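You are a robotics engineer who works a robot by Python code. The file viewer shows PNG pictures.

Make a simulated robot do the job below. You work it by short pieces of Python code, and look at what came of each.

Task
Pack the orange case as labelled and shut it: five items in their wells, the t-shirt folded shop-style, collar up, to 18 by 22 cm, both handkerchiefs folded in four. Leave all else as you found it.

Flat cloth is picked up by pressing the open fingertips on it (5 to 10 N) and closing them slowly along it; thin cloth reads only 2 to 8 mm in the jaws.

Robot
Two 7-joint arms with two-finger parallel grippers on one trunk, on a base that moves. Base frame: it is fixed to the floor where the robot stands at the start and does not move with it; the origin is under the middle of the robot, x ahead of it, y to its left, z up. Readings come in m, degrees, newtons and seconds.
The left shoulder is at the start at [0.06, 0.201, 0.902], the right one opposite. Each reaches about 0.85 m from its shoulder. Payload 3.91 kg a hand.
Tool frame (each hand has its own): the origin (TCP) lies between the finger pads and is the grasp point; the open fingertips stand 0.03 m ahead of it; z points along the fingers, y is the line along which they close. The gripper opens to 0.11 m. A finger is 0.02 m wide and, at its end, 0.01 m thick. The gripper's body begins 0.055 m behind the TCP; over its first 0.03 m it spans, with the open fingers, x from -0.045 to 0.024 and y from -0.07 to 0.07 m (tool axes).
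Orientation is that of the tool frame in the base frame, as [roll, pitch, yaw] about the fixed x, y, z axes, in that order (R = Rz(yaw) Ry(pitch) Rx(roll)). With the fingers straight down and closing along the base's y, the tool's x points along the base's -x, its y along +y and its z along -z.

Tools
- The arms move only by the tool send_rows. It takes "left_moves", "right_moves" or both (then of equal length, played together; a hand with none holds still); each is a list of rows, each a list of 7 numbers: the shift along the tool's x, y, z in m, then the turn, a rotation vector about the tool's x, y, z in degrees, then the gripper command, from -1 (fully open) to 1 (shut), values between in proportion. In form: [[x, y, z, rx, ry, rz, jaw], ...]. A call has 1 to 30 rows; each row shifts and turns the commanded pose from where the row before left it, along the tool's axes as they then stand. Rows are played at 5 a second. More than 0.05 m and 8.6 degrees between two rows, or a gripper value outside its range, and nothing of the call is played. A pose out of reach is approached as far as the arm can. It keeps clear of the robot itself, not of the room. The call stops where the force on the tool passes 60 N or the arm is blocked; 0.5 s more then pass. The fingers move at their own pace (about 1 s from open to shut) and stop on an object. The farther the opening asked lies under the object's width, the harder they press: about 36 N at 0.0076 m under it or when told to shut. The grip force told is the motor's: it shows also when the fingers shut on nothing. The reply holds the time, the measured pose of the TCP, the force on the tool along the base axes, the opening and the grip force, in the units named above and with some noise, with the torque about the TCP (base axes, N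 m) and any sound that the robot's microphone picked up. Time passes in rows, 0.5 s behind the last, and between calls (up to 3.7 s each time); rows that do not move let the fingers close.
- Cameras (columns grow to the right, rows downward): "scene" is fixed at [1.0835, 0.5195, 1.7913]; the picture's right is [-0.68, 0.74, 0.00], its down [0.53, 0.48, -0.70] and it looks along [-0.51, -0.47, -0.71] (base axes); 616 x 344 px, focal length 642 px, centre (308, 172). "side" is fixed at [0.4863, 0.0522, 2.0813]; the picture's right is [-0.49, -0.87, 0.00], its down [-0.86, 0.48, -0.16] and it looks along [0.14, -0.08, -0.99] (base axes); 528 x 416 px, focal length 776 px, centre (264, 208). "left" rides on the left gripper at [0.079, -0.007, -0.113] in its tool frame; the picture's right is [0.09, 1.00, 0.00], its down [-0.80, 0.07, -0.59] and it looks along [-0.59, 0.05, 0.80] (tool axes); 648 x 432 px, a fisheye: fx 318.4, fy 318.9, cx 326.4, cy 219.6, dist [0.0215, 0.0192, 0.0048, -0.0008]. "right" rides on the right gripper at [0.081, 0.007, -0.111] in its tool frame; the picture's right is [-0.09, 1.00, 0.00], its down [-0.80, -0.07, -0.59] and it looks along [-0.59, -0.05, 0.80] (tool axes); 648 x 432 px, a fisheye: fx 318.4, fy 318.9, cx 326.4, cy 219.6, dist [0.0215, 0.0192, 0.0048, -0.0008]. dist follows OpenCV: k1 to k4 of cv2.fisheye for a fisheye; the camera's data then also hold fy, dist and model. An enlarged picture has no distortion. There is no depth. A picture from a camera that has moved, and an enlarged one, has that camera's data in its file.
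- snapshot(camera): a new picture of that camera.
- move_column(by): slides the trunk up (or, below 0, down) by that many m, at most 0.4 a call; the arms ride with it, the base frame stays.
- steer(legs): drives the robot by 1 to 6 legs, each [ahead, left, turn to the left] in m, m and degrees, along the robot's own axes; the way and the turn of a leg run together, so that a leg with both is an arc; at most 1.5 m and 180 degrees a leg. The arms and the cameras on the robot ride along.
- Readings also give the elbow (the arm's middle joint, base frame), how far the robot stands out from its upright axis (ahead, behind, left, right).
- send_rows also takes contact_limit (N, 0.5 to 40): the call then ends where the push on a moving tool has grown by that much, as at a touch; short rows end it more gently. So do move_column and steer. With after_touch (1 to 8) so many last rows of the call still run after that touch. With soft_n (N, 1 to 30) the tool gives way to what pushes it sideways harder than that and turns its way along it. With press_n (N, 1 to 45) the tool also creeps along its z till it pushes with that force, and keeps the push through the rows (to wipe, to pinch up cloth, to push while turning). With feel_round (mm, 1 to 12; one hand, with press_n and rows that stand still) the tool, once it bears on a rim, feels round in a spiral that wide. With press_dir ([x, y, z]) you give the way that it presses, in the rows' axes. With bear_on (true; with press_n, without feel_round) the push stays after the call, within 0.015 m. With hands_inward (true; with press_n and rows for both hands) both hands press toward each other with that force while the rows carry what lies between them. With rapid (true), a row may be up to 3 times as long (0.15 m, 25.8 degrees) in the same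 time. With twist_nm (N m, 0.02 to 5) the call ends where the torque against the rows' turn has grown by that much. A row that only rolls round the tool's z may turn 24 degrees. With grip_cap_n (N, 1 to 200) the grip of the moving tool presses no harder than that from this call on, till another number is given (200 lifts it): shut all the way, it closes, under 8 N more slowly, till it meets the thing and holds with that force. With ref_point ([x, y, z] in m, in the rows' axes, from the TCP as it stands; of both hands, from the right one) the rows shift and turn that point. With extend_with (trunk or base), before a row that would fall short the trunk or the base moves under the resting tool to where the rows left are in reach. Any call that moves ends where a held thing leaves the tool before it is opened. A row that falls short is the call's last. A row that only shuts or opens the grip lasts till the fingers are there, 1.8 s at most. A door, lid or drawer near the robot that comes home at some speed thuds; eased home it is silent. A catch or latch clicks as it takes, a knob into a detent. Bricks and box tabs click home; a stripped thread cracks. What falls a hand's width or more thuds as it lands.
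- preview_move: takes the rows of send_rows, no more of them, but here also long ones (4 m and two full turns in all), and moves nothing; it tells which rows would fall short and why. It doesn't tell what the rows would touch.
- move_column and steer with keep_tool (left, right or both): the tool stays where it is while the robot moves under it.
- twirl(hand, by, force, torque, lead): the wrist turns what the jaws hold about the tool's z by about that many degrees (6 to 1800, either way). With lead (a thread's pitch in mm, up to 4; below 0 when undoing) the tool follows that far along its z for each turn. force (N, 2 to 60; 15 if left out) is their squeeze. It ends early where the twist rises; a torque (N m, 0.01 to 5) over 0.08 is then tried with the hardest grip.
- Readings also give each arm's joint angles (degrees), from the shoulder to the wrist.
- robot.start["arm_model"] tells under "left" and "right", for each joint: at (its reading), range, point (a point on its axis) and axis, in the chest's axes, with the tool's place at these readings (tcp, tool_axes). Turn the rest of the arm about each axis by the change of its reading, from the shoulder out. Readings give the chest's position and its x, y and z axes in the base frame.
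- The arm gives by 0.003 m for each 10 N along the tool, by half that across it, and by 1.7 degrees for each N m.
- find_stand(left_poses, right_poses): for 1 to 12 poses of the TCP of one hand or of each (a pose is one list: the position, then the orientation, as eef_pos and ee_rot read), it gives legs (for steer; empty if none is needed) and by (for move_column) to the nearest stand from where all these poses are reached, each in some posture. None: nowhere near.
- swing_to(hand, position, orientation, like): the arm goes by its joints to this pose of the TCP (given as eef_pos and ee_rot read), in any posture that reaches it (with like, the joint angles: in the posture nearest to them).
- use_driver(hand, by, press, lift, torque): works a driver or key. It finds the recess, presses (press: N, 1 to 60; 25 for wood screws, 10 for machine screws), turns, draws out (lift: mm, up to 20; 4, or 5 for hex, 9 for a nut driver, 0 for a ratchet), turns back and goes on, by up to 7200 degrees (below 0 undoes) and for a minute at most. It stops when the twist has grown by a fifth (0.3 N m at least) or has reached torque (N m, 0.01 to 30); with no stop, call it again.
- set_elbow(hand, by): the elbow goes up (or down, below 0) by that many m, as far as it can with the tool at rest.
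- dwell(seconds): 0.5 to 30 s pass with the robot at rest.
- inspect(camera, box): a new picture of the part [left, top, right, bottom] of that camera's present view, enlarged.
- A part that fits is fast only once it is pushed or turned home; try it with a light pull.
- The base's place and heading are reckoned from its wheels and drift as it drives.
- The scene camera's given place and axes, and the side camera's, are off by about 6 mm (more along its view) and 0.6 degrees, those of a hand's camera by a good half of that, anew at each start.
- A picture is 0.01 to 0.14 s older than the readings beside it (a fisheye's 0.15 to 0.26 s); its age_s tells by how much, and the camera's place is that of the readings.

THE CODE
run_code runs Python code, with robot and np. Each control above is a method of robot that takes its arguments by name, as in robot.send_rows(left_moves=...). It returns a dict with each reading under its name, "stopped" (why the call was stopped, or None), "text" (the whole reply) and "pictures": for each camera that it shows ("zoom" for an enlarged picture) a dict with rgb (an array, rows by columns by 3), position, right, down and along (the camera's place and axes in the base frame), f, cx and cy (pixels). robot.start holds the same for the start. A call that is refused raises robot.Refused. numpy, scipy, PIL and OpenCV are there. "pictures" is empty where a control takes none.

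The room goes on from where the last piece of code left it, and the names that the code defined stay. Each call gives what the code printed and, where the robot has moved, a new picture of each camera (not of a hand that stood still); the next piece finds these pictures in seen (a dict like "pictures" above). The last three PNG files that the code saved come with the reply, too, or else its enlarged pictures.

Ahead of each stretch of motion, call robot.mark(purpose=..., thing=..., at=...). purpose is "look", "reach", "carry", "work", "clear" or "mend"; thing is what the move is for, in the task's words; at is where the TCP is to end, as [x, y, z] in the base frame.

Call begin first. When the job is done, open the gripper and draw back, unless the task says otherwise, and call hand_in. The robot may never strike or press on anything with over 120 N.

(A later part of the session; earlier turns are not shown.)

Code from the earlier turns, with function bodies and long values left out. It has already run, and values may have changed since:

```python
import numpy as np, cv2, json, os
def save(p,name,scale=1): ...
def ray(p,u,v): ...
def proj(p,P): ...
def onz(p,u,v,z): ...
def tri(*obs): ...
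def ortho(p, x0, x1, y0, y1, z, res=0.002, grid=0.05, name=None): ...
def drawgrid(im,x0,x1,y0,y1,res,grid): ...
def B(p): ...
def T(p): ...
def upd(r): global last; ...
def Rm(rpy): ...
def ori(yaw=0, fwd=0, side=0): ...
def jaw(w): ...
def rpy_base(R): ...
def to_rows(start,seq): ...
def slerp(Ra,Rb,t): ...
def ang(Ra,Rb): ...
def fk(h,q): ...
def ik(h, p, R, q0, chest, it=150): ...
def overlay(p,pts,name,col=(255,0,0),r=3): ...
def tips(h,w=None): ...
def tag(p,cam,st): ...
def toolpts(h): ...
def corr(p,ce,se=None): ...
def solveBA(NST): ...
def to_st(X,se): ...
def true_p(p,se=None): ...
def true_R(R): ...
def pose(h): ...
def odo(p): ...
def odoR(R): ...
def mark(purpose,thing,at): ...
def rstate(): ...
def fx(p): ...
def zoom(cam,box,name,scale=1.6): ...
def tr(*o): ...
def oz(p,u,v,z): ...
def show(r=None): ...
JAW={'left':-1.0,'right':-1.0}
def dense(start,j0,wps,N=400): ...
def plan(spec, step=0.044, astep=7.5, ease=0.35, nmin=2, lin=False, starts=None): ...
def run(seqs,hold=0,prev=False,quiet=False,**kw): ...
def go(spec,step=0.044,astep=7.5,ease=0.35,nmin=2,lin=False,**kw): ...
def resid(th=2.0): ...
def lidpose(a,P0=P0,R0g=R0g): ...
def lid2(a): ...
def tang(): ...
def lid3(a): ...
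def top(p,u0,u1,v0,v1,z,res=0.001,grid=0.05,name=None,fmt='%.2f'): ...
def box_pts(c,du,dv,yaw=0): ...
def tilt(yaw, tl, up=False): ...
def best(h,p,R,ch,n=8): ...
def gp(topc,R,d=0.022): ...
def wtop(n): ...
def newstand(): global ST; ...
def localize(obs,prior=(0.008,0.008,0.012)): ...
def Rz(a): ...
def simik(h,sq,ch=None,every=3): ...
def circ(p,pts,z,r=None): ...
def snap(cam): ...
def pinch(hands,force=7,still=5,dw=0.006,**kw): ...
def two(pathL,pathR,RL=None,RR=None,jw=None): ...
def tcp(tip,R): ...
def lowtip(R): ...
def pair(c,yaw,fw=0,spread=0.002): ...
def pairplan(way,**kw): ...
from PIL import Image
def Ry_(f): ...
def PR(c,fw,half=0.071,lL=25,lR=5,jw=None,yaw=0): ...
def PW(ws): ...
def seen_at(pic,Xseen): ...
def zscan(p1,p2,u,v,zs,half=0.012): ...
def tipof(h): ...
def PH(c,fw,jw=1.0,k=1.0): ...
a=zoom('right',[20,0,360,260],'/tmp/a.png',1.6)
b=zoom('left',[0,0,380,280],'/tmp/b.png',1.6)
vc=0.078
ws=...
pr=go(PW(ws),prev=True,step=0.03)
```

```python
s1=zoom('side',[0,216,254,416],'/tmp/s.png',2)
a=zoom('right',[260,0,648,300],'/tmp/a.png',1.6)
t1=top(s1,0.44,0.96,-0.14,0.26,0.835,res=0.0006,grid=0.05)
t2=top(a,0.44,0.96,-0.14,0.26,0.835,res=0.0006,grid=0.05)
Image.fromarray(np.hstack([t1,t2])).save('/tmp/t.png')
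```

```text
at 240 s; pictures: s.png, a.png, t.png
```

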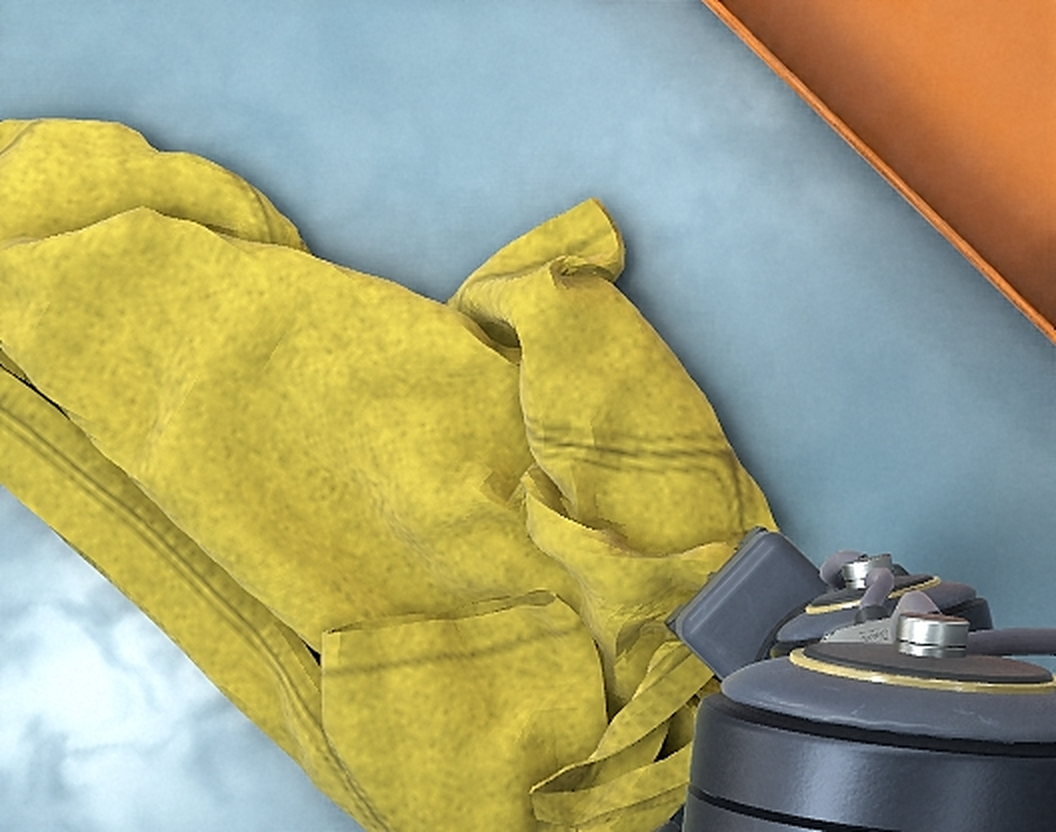

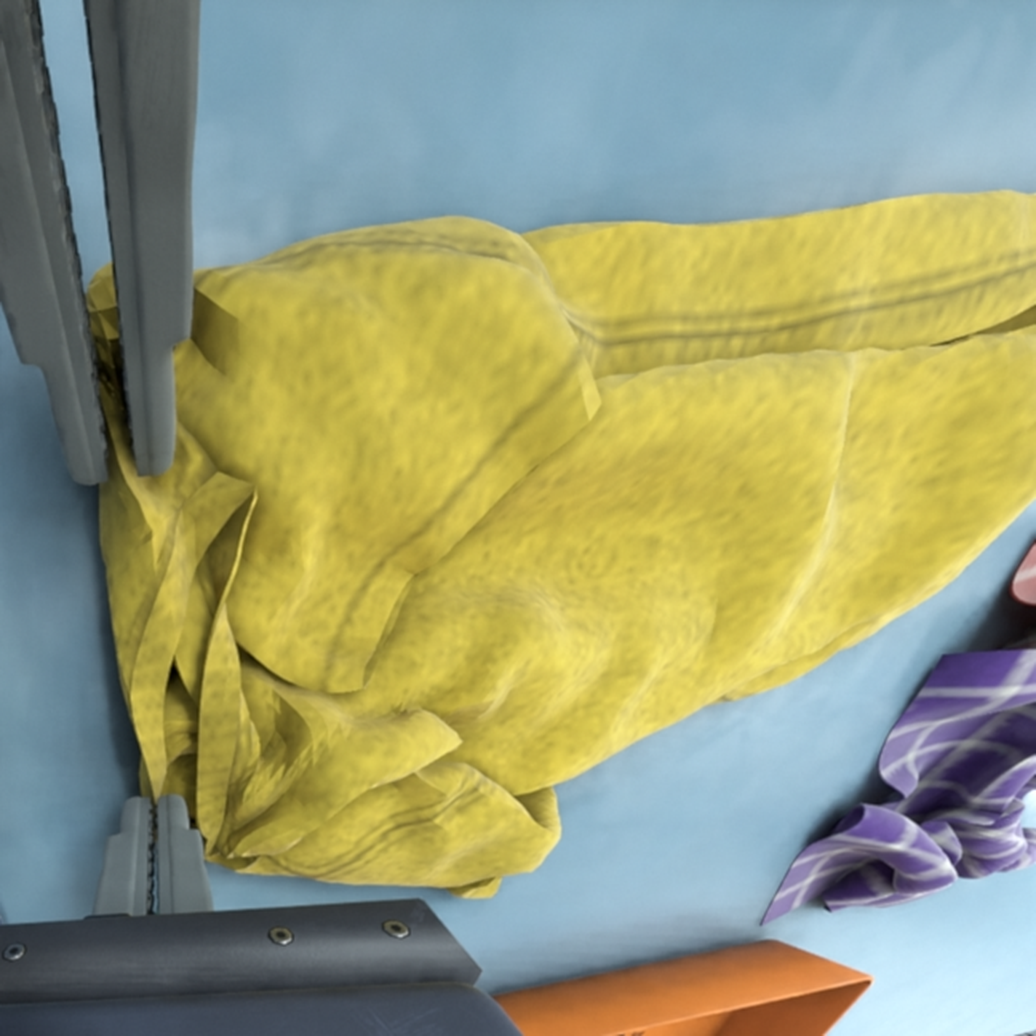

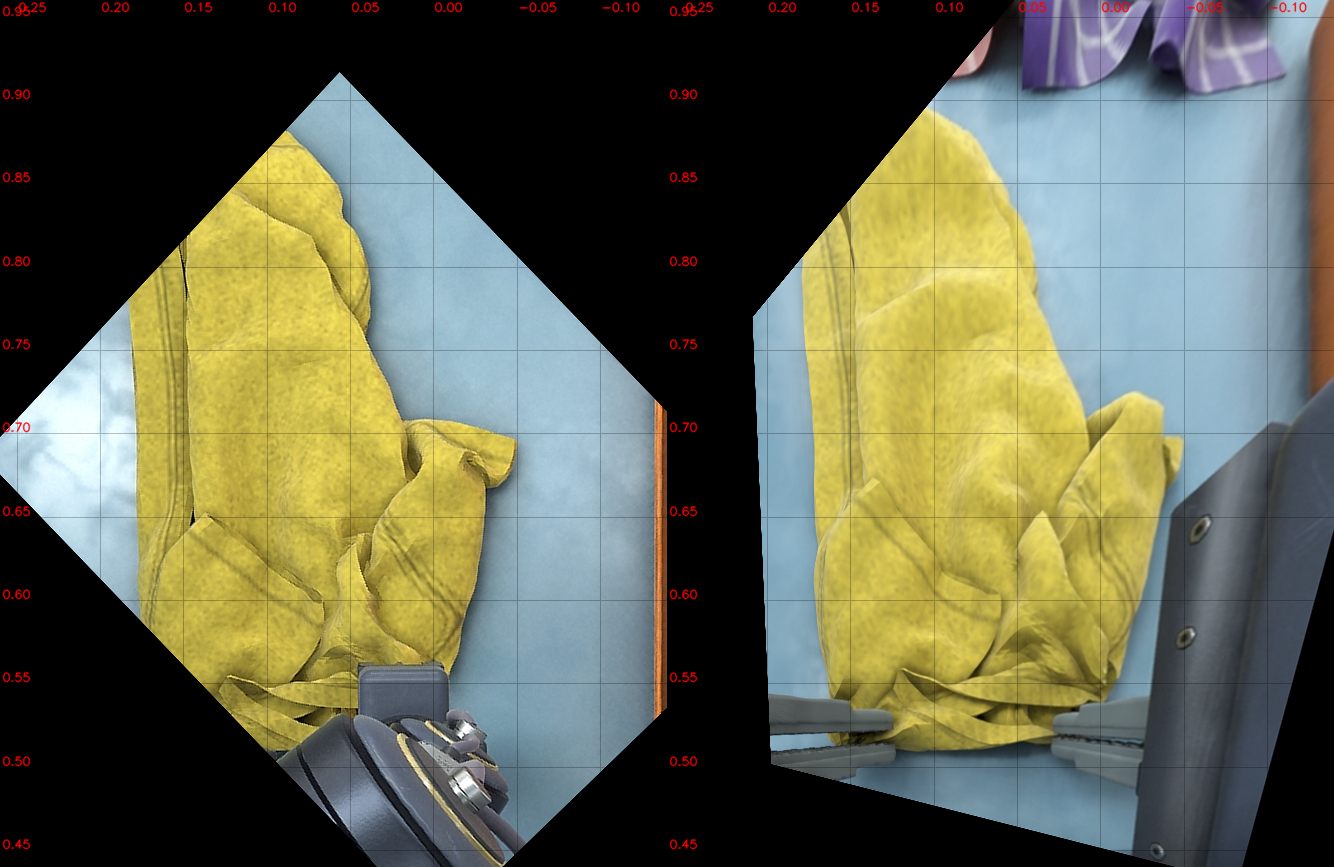

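```python
p0,R0_=pose('right')
Rh=ori(-12,0,0)
mark('mend','t-shirt',(0.655,-0.022,0.94))
sq={'right':[(p0,R0_,jaw(0.02)),(p0,R0_,jaw(0.03))]}
JAW['right']=jaw(0.03)
sq['right']+=plan({'right':[(p0+[-0.004,-0.003,0.045],R0_,jaw(0.032)),((0.57,-0.015,0.955),ori(-55,4,3),jaw(0.036)),((0.655,-0.022,0.945),Rh,jaw(0.04))]})['right']
pr=run(sq,prev=True)
if 'every row' in pr['text']:
    r=run(sq)
    a=zoom('right',[150,0,500,260],'/tmp/a.png',1.6)
```

```text
15 rows; every row is in reach
  | right joints allow a turn about the tool's z of: [190.0, -250.0]
left p [0.513  0.1458 0.865 ] z [ 0.164 -0.421 -0.892] y [0.984 0.005 0.178] w 0.0066 gf 4.4 F [ 0.1 -0.7  1.6] el [0.5  0.39 1.32] q [20.2, 50.4, 10.7, 137.4, 4.0, -15.3, -111.7]
right p [ 0.656  -0.0224  0.9441] z [-0.005 -0.001 -1.   ] y [ 0.208  0.978 -0.002] w 0.0388 gf 0.1 F [-0.4  0.  -0.5] el [ 0.52 -0.2   1.37] q [-12.4, 50.3, 10.5, 99.3, -39.2, 45.6, 63.4]
robot [0.2043 0.0256 1.1467 0.1674] t 243.8 [-0.591, -0.001]
at 244 s; pictures: scene, right, side, a.png
```

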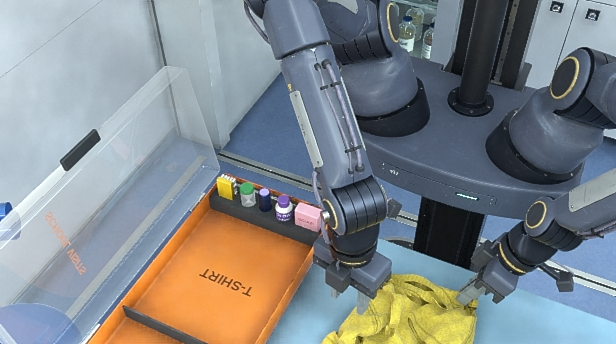

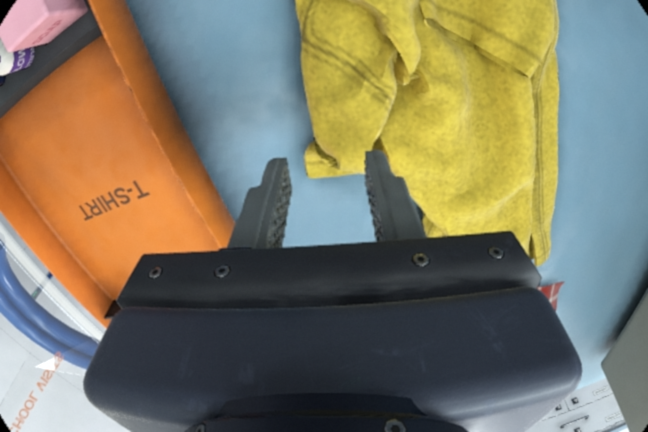

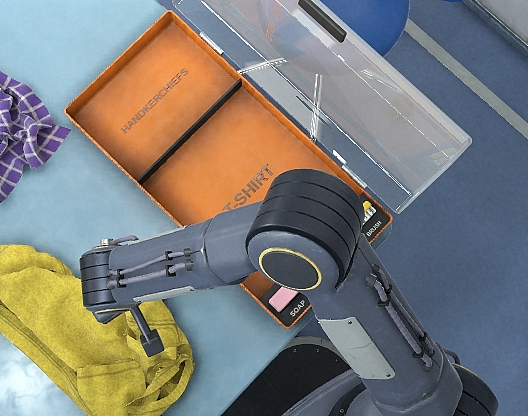

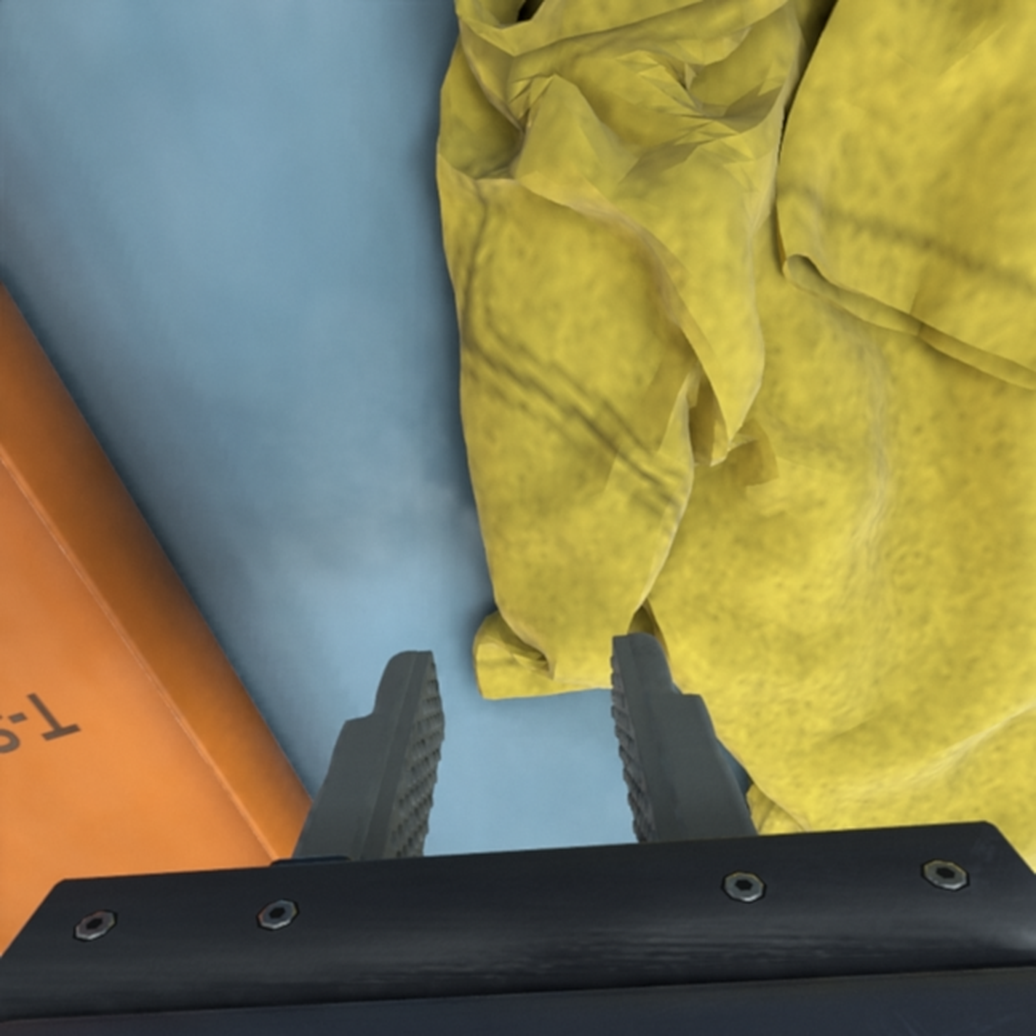

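```python
print(tr((a,468,350),(s1,742,492)), tr((a,552,672),(s1,553,268)), tr((a,484,697),(s1,597,198)), tr((a,685,505),(s1,528,440)))
c=zoom('scene',[300,270,420,344],'/tmp/c.png',2)
t1=top(s1,0.54,0.76,-0.08,0.08,0.85,res=0.0003,grid=0.02)
t2=top(a,0.54,0.76,-0.08,0.08,0.85,res=0.0003,grid=0.02)
Image.fromarray(np.hstack([t1,t2])).save('/tmp/t.png')
```

```text
(array([ 0.5816, -0.0143,  0.8922]), [10.3, 10.3]) (array([ 0.6836, -0.0214,  0.8588]), [0.6, 0.6]) (array([ 0.6943, -0.0498,  0.8407]), [0.7, 0.7]) (array([0.6453, 0.0286, 0.8577]), [2.1, 2.1])
at 244 s; pictures: c.png, t.png
```

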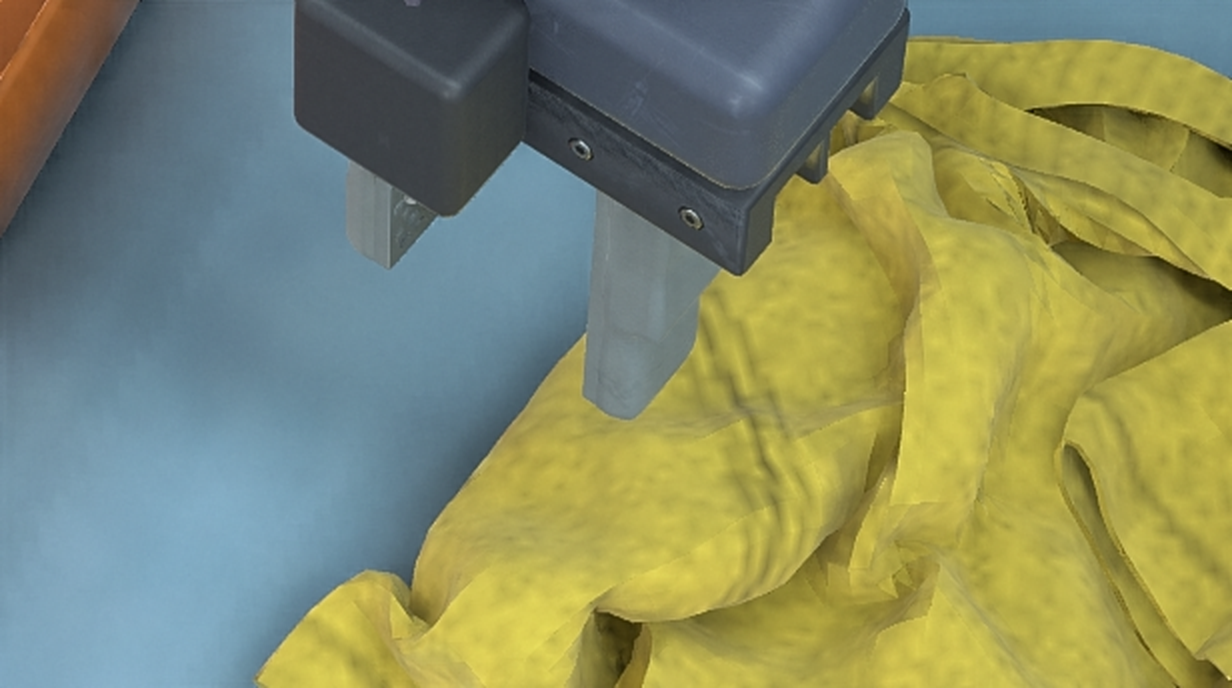

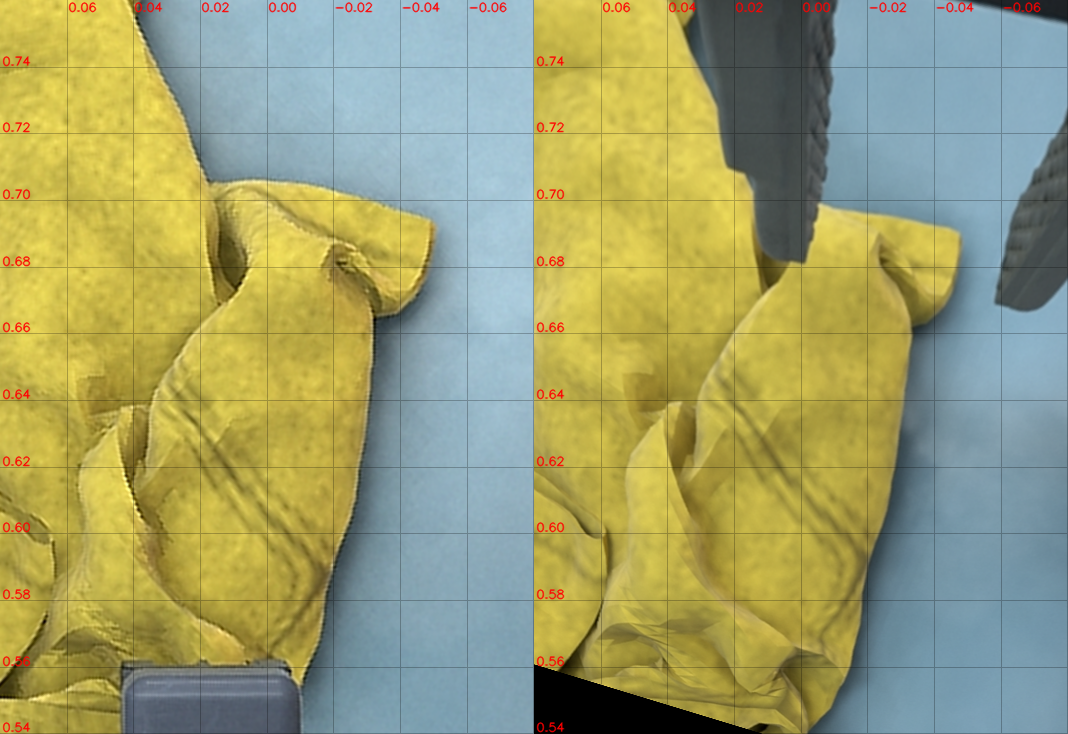

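```python
Rh=ori(-10,0,0)
pg=tcp((0.648,-0.0215,0.835),Rh)
mark('mend','t-shirt',pg)
sq=plan({'right':[(pg+[0,0,0.03],Rh,jaw(0.042)),(pg,Rh,jaw(0.042))]})
sq['right']+=[(pg,Rh,jaw(x)) for x in (0.035,0.028,0.021,0.014,0.007,0.0)]+[(pg,Rh,1.0)]*2
r=run(sq)
```

```text
| right joints allow a turn about the tool's z of: [190.0, -250.0]
left p [0.513  0.1459 0.865 ] z [ 0.164 -0.421 -0.892] y [0.984 0.005 0.178] w 0.0066 gf 4.1 F [ 0.2 -0.4  1.4] el [0.51 0.39 1.32] q [20.3, 50.5, 10.7, 137.4, 3.9, -15.4, -111.7]
right p [ 0.6475 -0.0213  0.8653] z [ 0.002  0.001 -1.   ] y [0.171 0.985 0.002] w 0.0032 gf 35.6 F [-0.4  0.2 -0.4] el [ 0.55 -0.17  1.33] q [-12.3, 60.2, 6.2, 99.8, -46.7, 34.9, 67.9]
robot [0.2044 0.0257 1.1473 0.1674] t 247.5 [-0.591, -0.001]
at 248 s; pictures: scene, right, side
```

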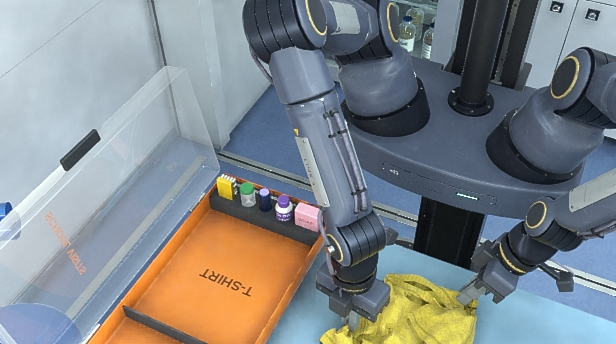

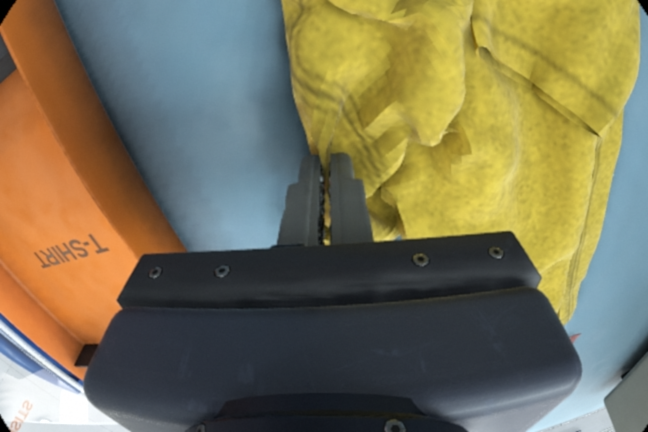

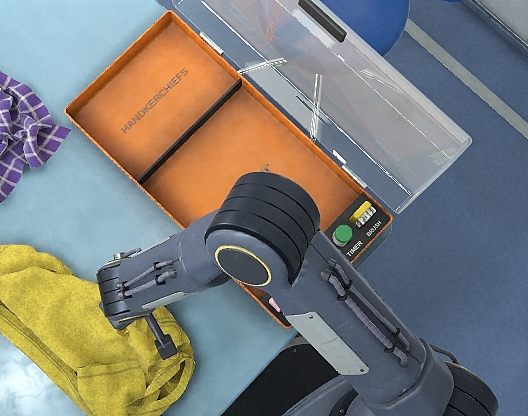

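```python
def P2(tl,tr_,fw,yawR=-80,leanR=15,jw=1.0):
    RL=Ry_(fw)@ori(-90,0,-25); RR=Ry_(fw)@ori(yawR,0,leanR)
    return {'left':(tcp(tl,RL),RL,jw),'right':(tcp(tr_,RR),RR,jw)}
print(tipof('left'),tipof('right'))
ws=[P2((0.53,0.14,0.89),(0.625,-0.05,0.89),4,-25,3),
    P2((0.60,0.16,1.02),(0.63,-0.085,0.995),18,-60,10),
    P2((0.70,0.172,1.16),(0.705,-0.092,1.13),36),
    P2((0.82,0.174,1.265),(0.82,-0.094,1.232),54)]
mark('mend','t-shirt',ws[-1]['right'][0])
pr=go(PW(ws),prev=True,step=0.038)
if 'every row' in pr['text']:
    r=go(PW(ws),step=0.038,hold=2)
    a=zoom('right',[20,0,360,260],'/tmp/a.png',1.4)
    b=zoom('left',[0,0,380,280],'/tmp/b.png',1.4)
```

```text
[0.5179 0.1333 0.8382] [ 0.6476 -0.0213  0.8353]
17 rows; every row is in reach
  | left joints allow a turn about the tool's z of: [110.0, -320.0]
  | right joints allow a turn about the tool's z of: [150.0, -300.0]
left p [0.8011 0.1853 1.2794] z [ 0.728 -0.423 -0.54 ] y [ 0.595 -0.002  0.804] w 0.0038 gf 36.8 F [-1.1 -3.   0.2] el [0.35 0.35 1.45] q [7.6, 15.9, 17.4, 89.9, 5.7, 26.2, -109.2]
right p [ 0.7969 -0.1016  1.2493] z [ 0.78   0.261 -0.569] y [0.544 0.168 0.822] w 0.0032 gf 36.3 F [-0.   2.3 -0.3] el [ 0.36 -0.27  1.46] q [-13.6, 16.7, 0.7, 96.7, -29.6, 17.6, 101.1]
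robot [0.2041 0.0252 1.147  0.1674] t 251.6 [-0.591, -0.001]
at 252 s; pictures: scene, right, left, side, a.png, b.png
```

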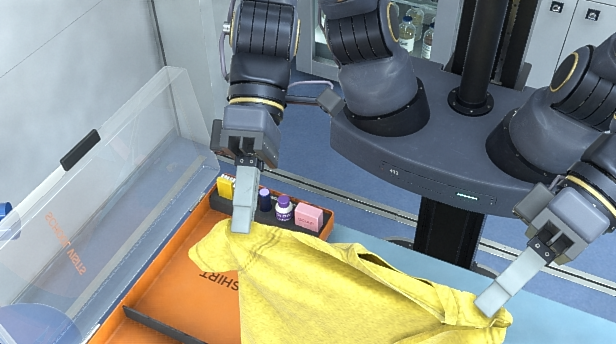

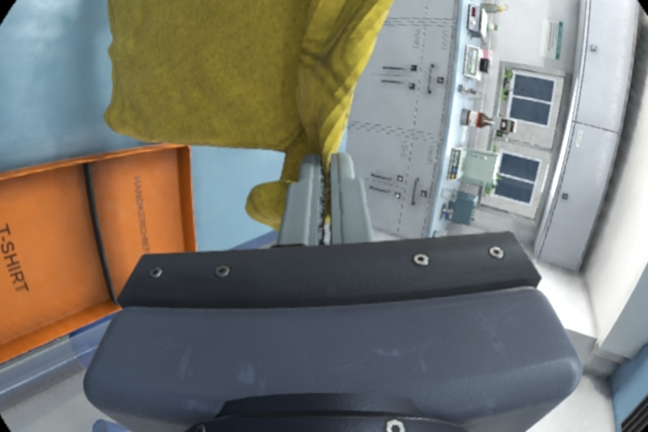

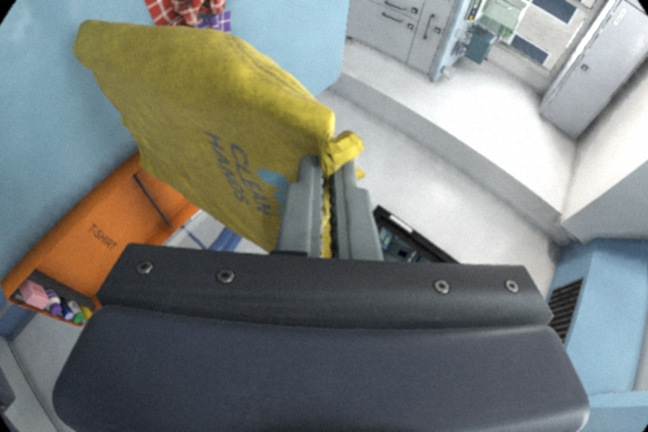

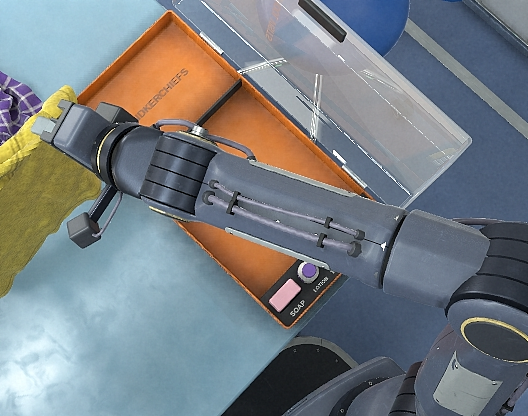

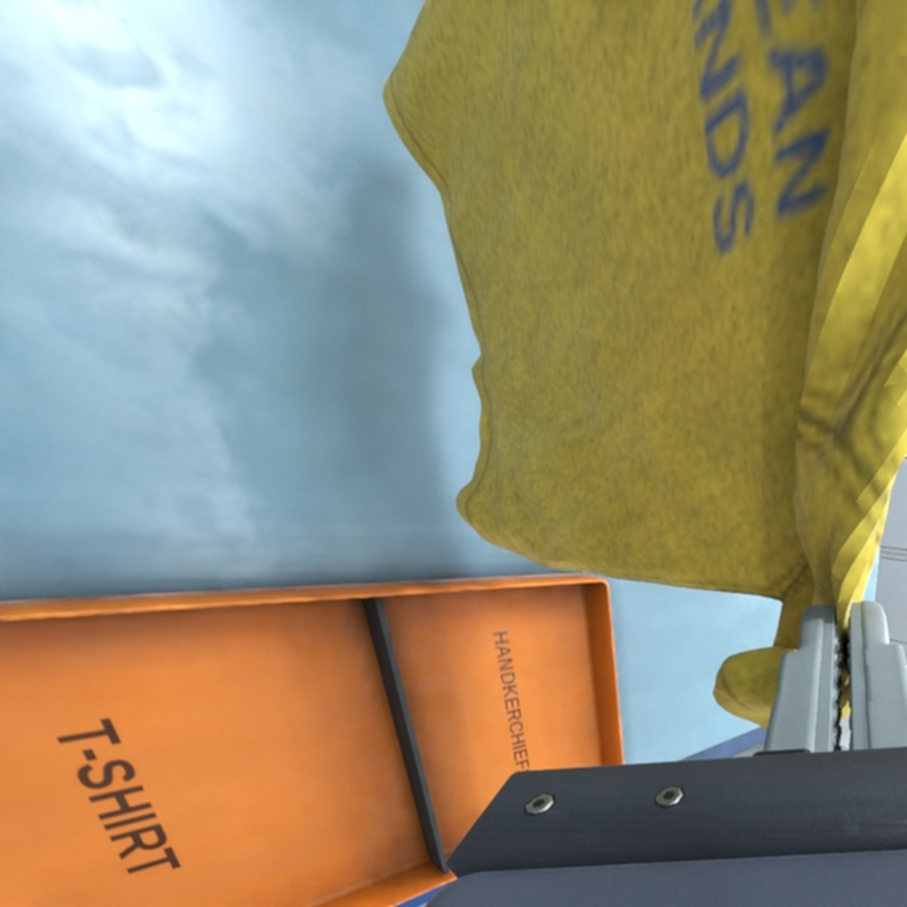

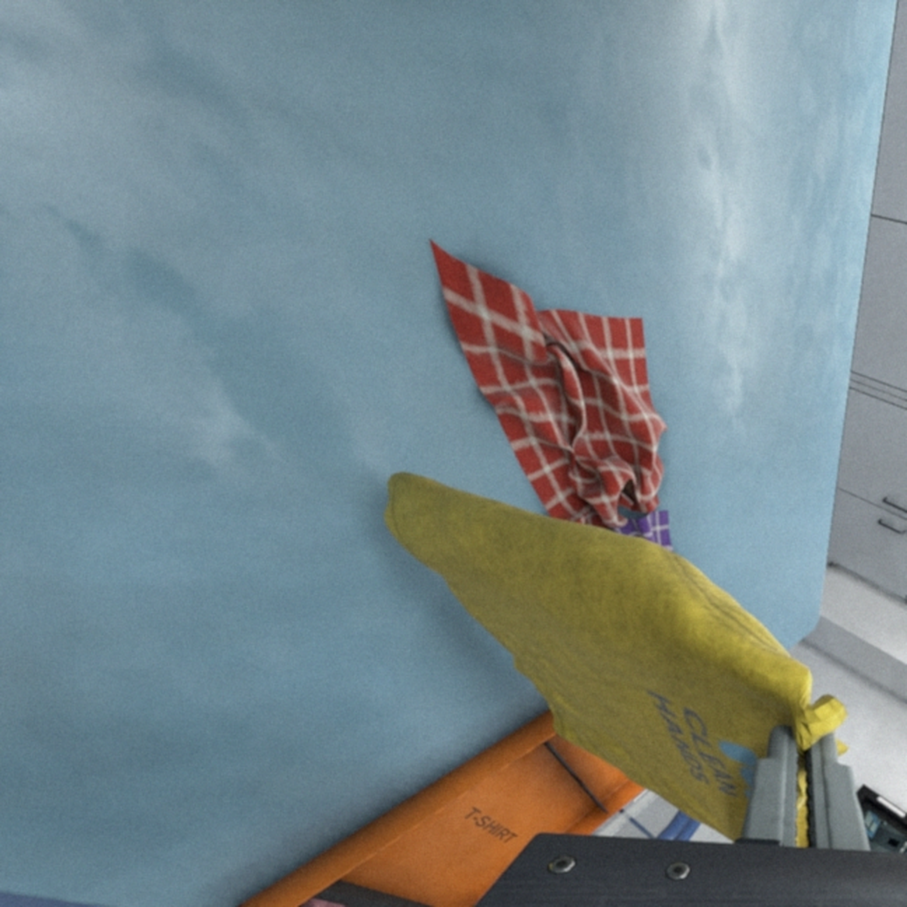

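```python
print(tr((a,385,97),(b,387,515)), tr((a,458,500),(b,553,735)), tr((a,473,367),(b,514,660)))
c=zoom('scene',[170,200,530,344],'/tmp/c.png',2)
print(tipof('left'),tipof('right'))
```

```text
(array([0.8239, 0.1298, 0.8878]), [19.0, 19.0]) (array([ 0.8071, -0.0697,  0.9442]), [16.0, 16.0]) (array([0.8317, 0.0073, 0.9177]), [21.5, 21.5])
[0.8229 0.1727 1.2632] [ 0.8203 -0.0938  1.2322]
at 255 s; pictures: c.png
```

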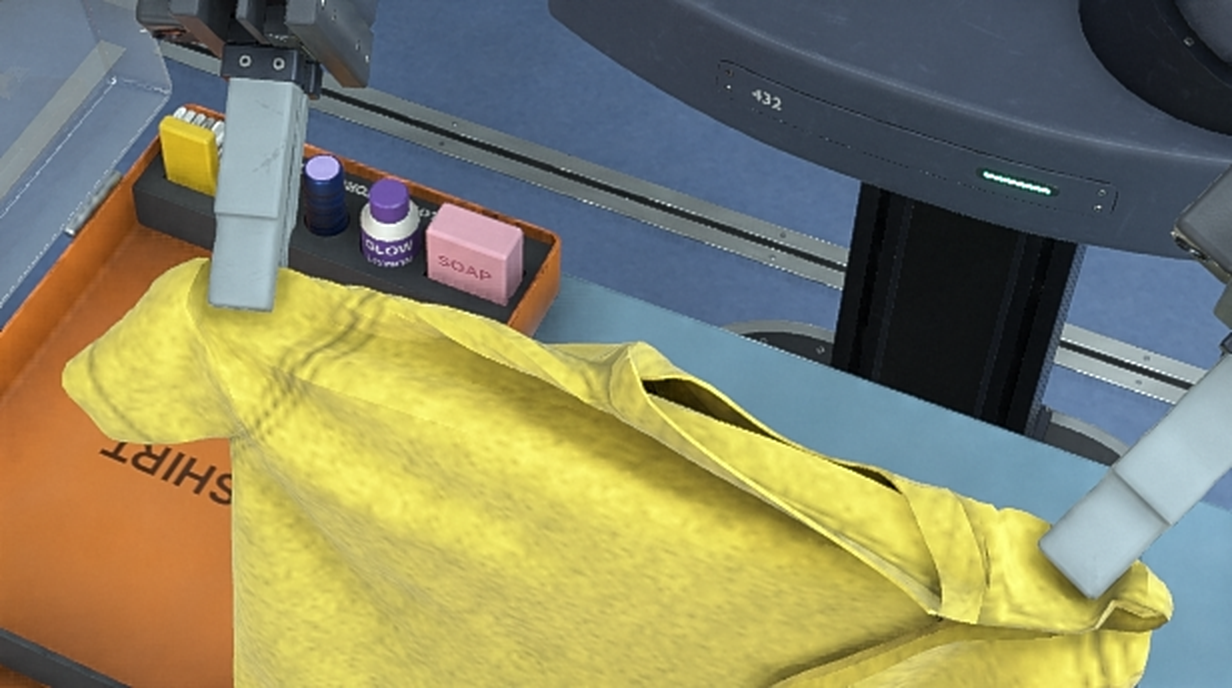

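```python
vl,vr=0.176,-0.086
def Q(u,z,fw,du=0.0,dz=-0.03,lean=15): return P2((u,vl,z),(u+du,vr,z+dz),fw,-80,lean)
ws=[Q(0.91,1.258,58),Q(0.94,1.222,57),Q(0.90,1.175,52,0.003,-0.028),Q(0.80,1.095,42,0.008,-0.024),Q(0.69,1.0,30,0.014,-0.018,11),Q(0.59,0.912,19,0.022,-0.01,6),Q(0.53,0.858,12,0.03,0.0,2),Q(0.515,0.838,8,0.033,0.006,0)]
mark('mend','t-shirt',ws[-1]['left'][0])
pr=go(PW(ws),prev=True,step=0.03)
if 'every row' in pr['text']:
    r=go(PW(ws),step=0.03,hold=1)
    s1=zoom('side',[0,166,304,416],'/tmp/s.png',2)
    a=zoom('right',[260,0,648,300],'/tmp/a.png',1.6)
    t1=top(s1,0.44,0.96,-0.16,0.26,0.83,res=0.0006,grid=0.05)
    t2=top(a,0.44,0.96,-0.16,0.26,0.83,res=0.0006,grid=0.05)
    Image.fromarray(np.hstack([t1,t2])).save('/tmp/t.png')
```

```text
25 rows; every row is in reach
  | left joints allow a turn about the tool's z of: [150.0, -360.0]
  | right joints allow a turn about the tool's z of: [160.0, -360.0]
left p [0.5125 0.1895 0.8643] z [ 0.131 -0.428 -0.894] y [ 0.989 -0.003  0.146] w 0.0038 gf 36.1 F [ 1.6 -2.3  4.1] el [0.47 0.42 1.32] q [30.3, 46.4, 11.3, 135.3, 2.3, -6.1, -118.6]
right p [ 0.544  -0.0849  0.8725] z [ 0.142 -0.003 -0.99 ] y [0.975 0.174 0.139] w 0.0028 gf 36.0 F [ 0.1  1.6 -0.1] el [ 0.48 -0.08  1.39] q [-39.0, 55.8, -27.6, 130.0, -18.1, -2.6, 119.5]
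robot [0.2039 0.0259 1.1469 0.1674] t 260.4 [-0.591, -0.001]
at 261 s; pictures: scene, right, left, side, s.png, a.png, t.png
```

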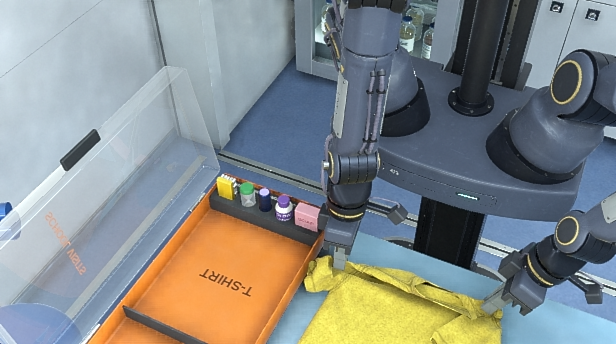

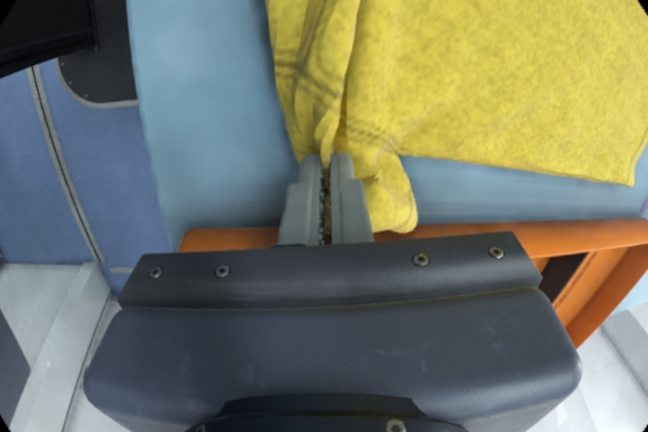

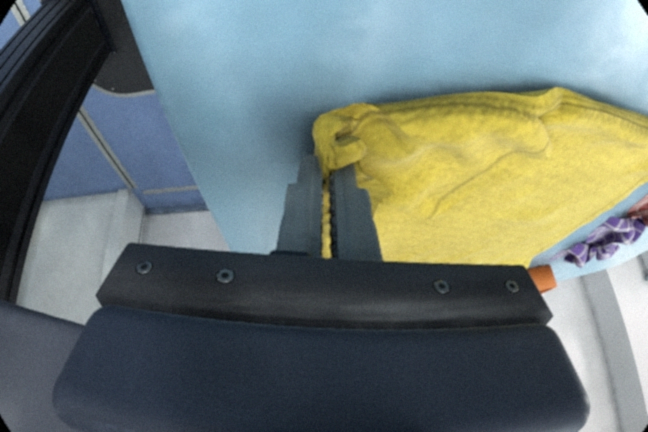

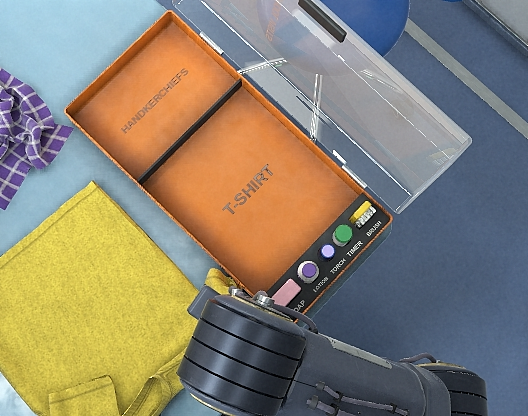

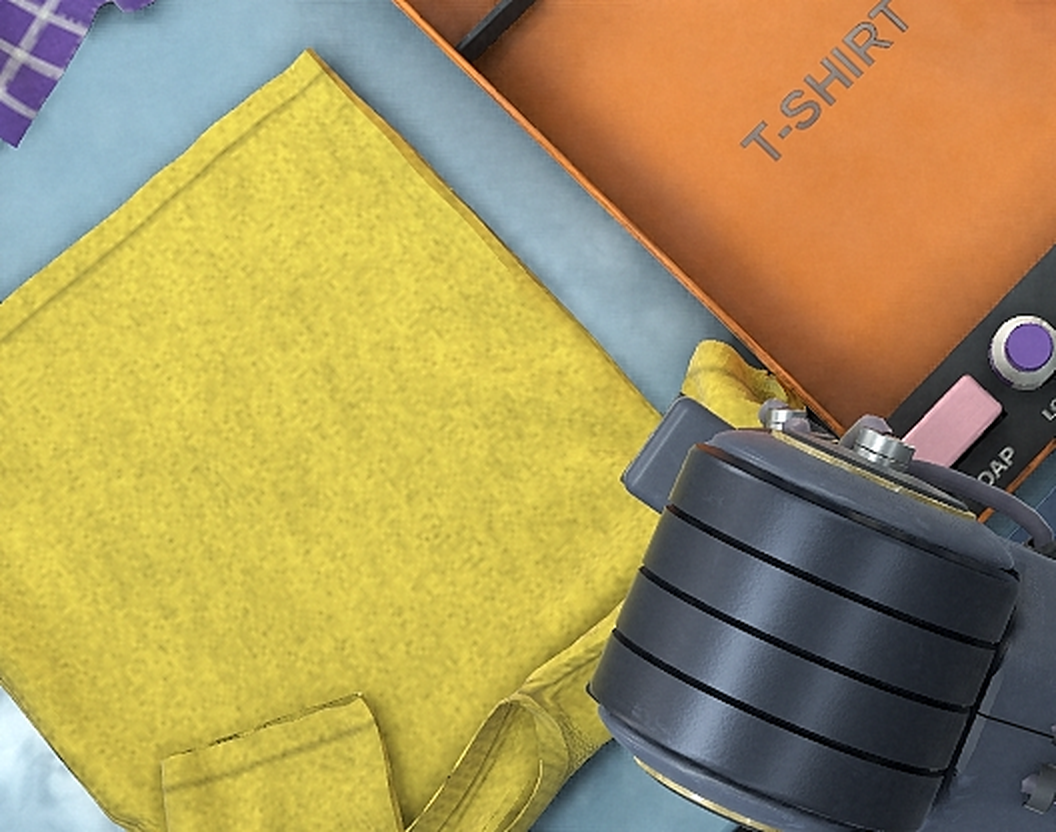

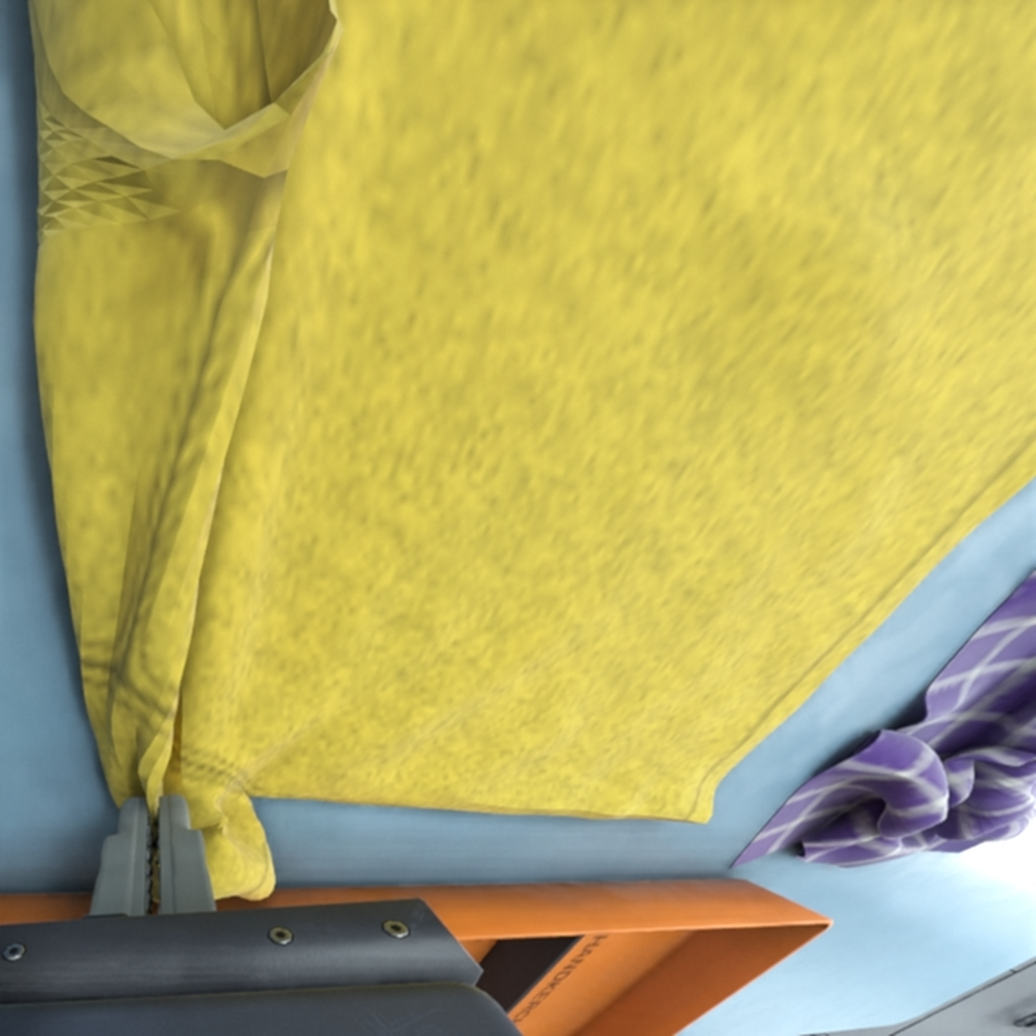

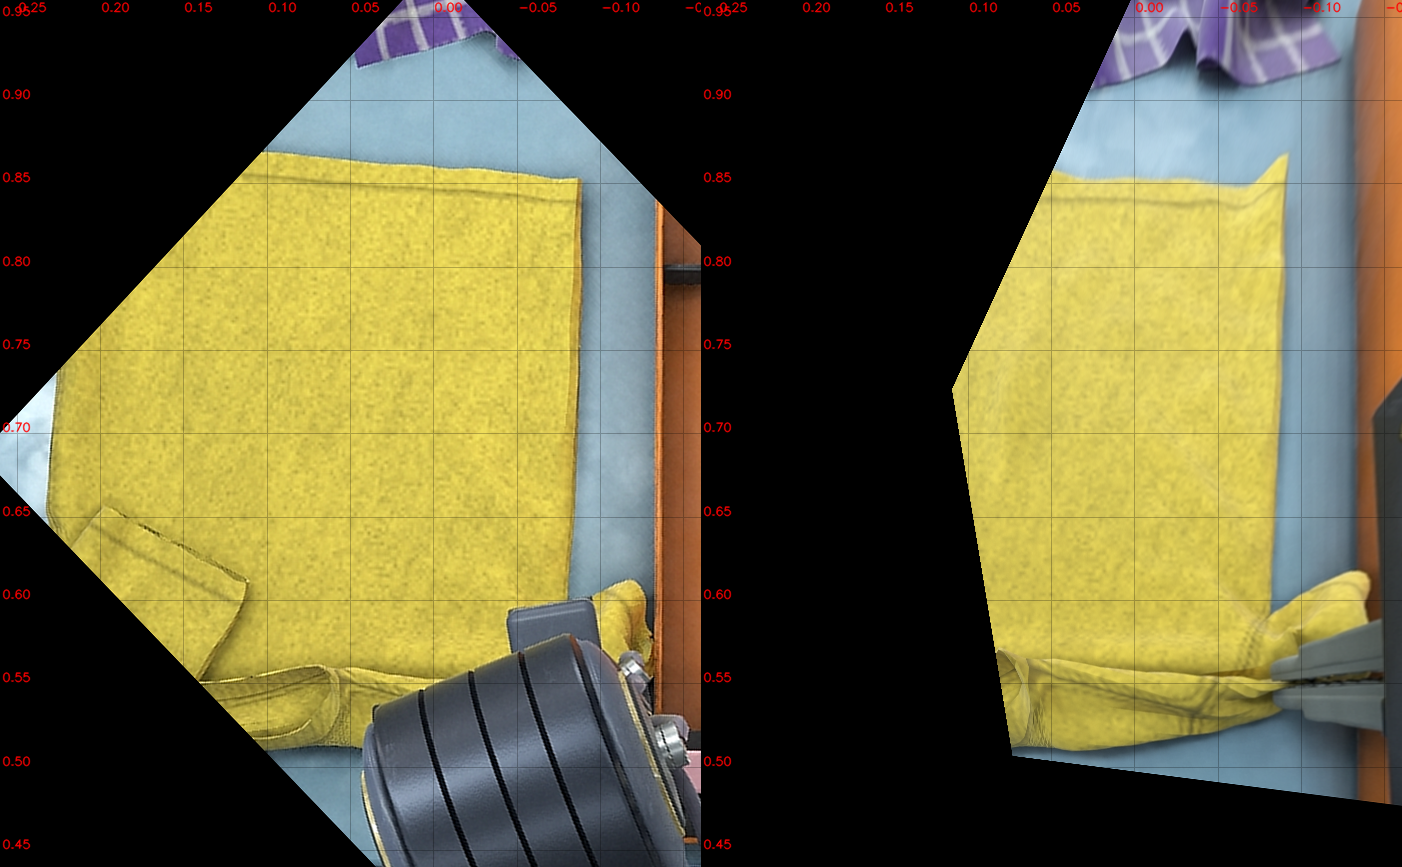

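```python
RLa=Ry_(6)@ori(-90,0,-25); RLb=Ry_(0)@ori(-90,0,-25); RRa=Ry_(4)@ori(-80,0,0)
mark('mend','t-shirt',(0.497,-0.086,0.864))
L=[(tcp((0.508,0.176,0.838),RLa),RLa,1.0),(tcp((0.502,0.176,0.837),RLa),RLa,1.0),(tcp((0.500,0.176,0.837),RLa),RLa,jaw(0.012)),(tcp((0.495,0.176,0.837),RLa),RLa,jaw(0.026)),(tcp((0.487,0.176,0.837),RLb),RLb,jaw(0.03)),(tcp((0.478,0.176,0.839),RLb),RLb,jaw(0.03)),(tcp((0.472,0.176,0.852),RLb),RLb,jaw(0.03)),(tcp((0.474,0.178,0.885),RLb),RLb,jaw(0.032))]
Rr=[(tcp((u,-0.087,z),RRa),RRa,1.0) for u,z in ((0.535,0.845),(0.518,0.842),(0.504,0.838),(0.498,0.836))]
Rr+=[Rr[-1]]*(len(L)-len(Rr))
Rl2=ori(-55,0,-8)
more=plan({'left':[((0.52,0.19,0.955),ori(-78,0,-18),jaw(0.034)),((0.60,0.17,0.955),Rl2,jaw(0.036))]},starts={'left':(L[-1][0],L[-1][1])})['left']
more=[(p,R,jaw(0.034)) for p,R,j in more]
sq={'left':L+more,'right':Rr+[Rr[-1]]*len(more)}
pr=run(sq,prev=True)
if 'every row' in pr['text']:
    r=run(sq)
    s1=zoom('side',[0,216,254,416],'/tmp/s.png',2)
    a=zoom('right',[160,0,548,300],'/tmp/a.png',1.4)
    b=zoom('left',[100,0,550,300],'/tmp/b.png',1.4)
```

```text
15 rows; every row is in reach
  | left joints allow a turn about the tool's z of: [180.0, -200.0]
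  | right joints allow a turn about the tool's z of: [150.0, -250.0]
left p [0.6004 0.17   0.9541] z [-0.005 -0.138 -0.99 ] y [ 0.819  0.568 -0.083] w 0.0343 gf 0.1 F [-0.2 -0.2  0.1] el [0.45 0.21 1.43] q [-30.6, 39.5, -31.4, 117.2, 14.7, 29.8, -62.9]
right p [ 0.4965 -0.0882  0.8664] z [ 0.067  0.001 -0.998] y [0.983 0.172 0.066] w 0.0028 gf 36.4 F [-0.2  0.6 -0.5] el [ 0.48 -0.07  1.38] q [-39.2, 56.6, -25.8, 135.6, -16.5, -5.1, 119.4]
robot [0.2041 0.0255 1.147  0.1674] t 264.1 [-0.591, -0.001]
at 264 s; pictures: scene, right, left, side, s.png, a.png, b.png
```

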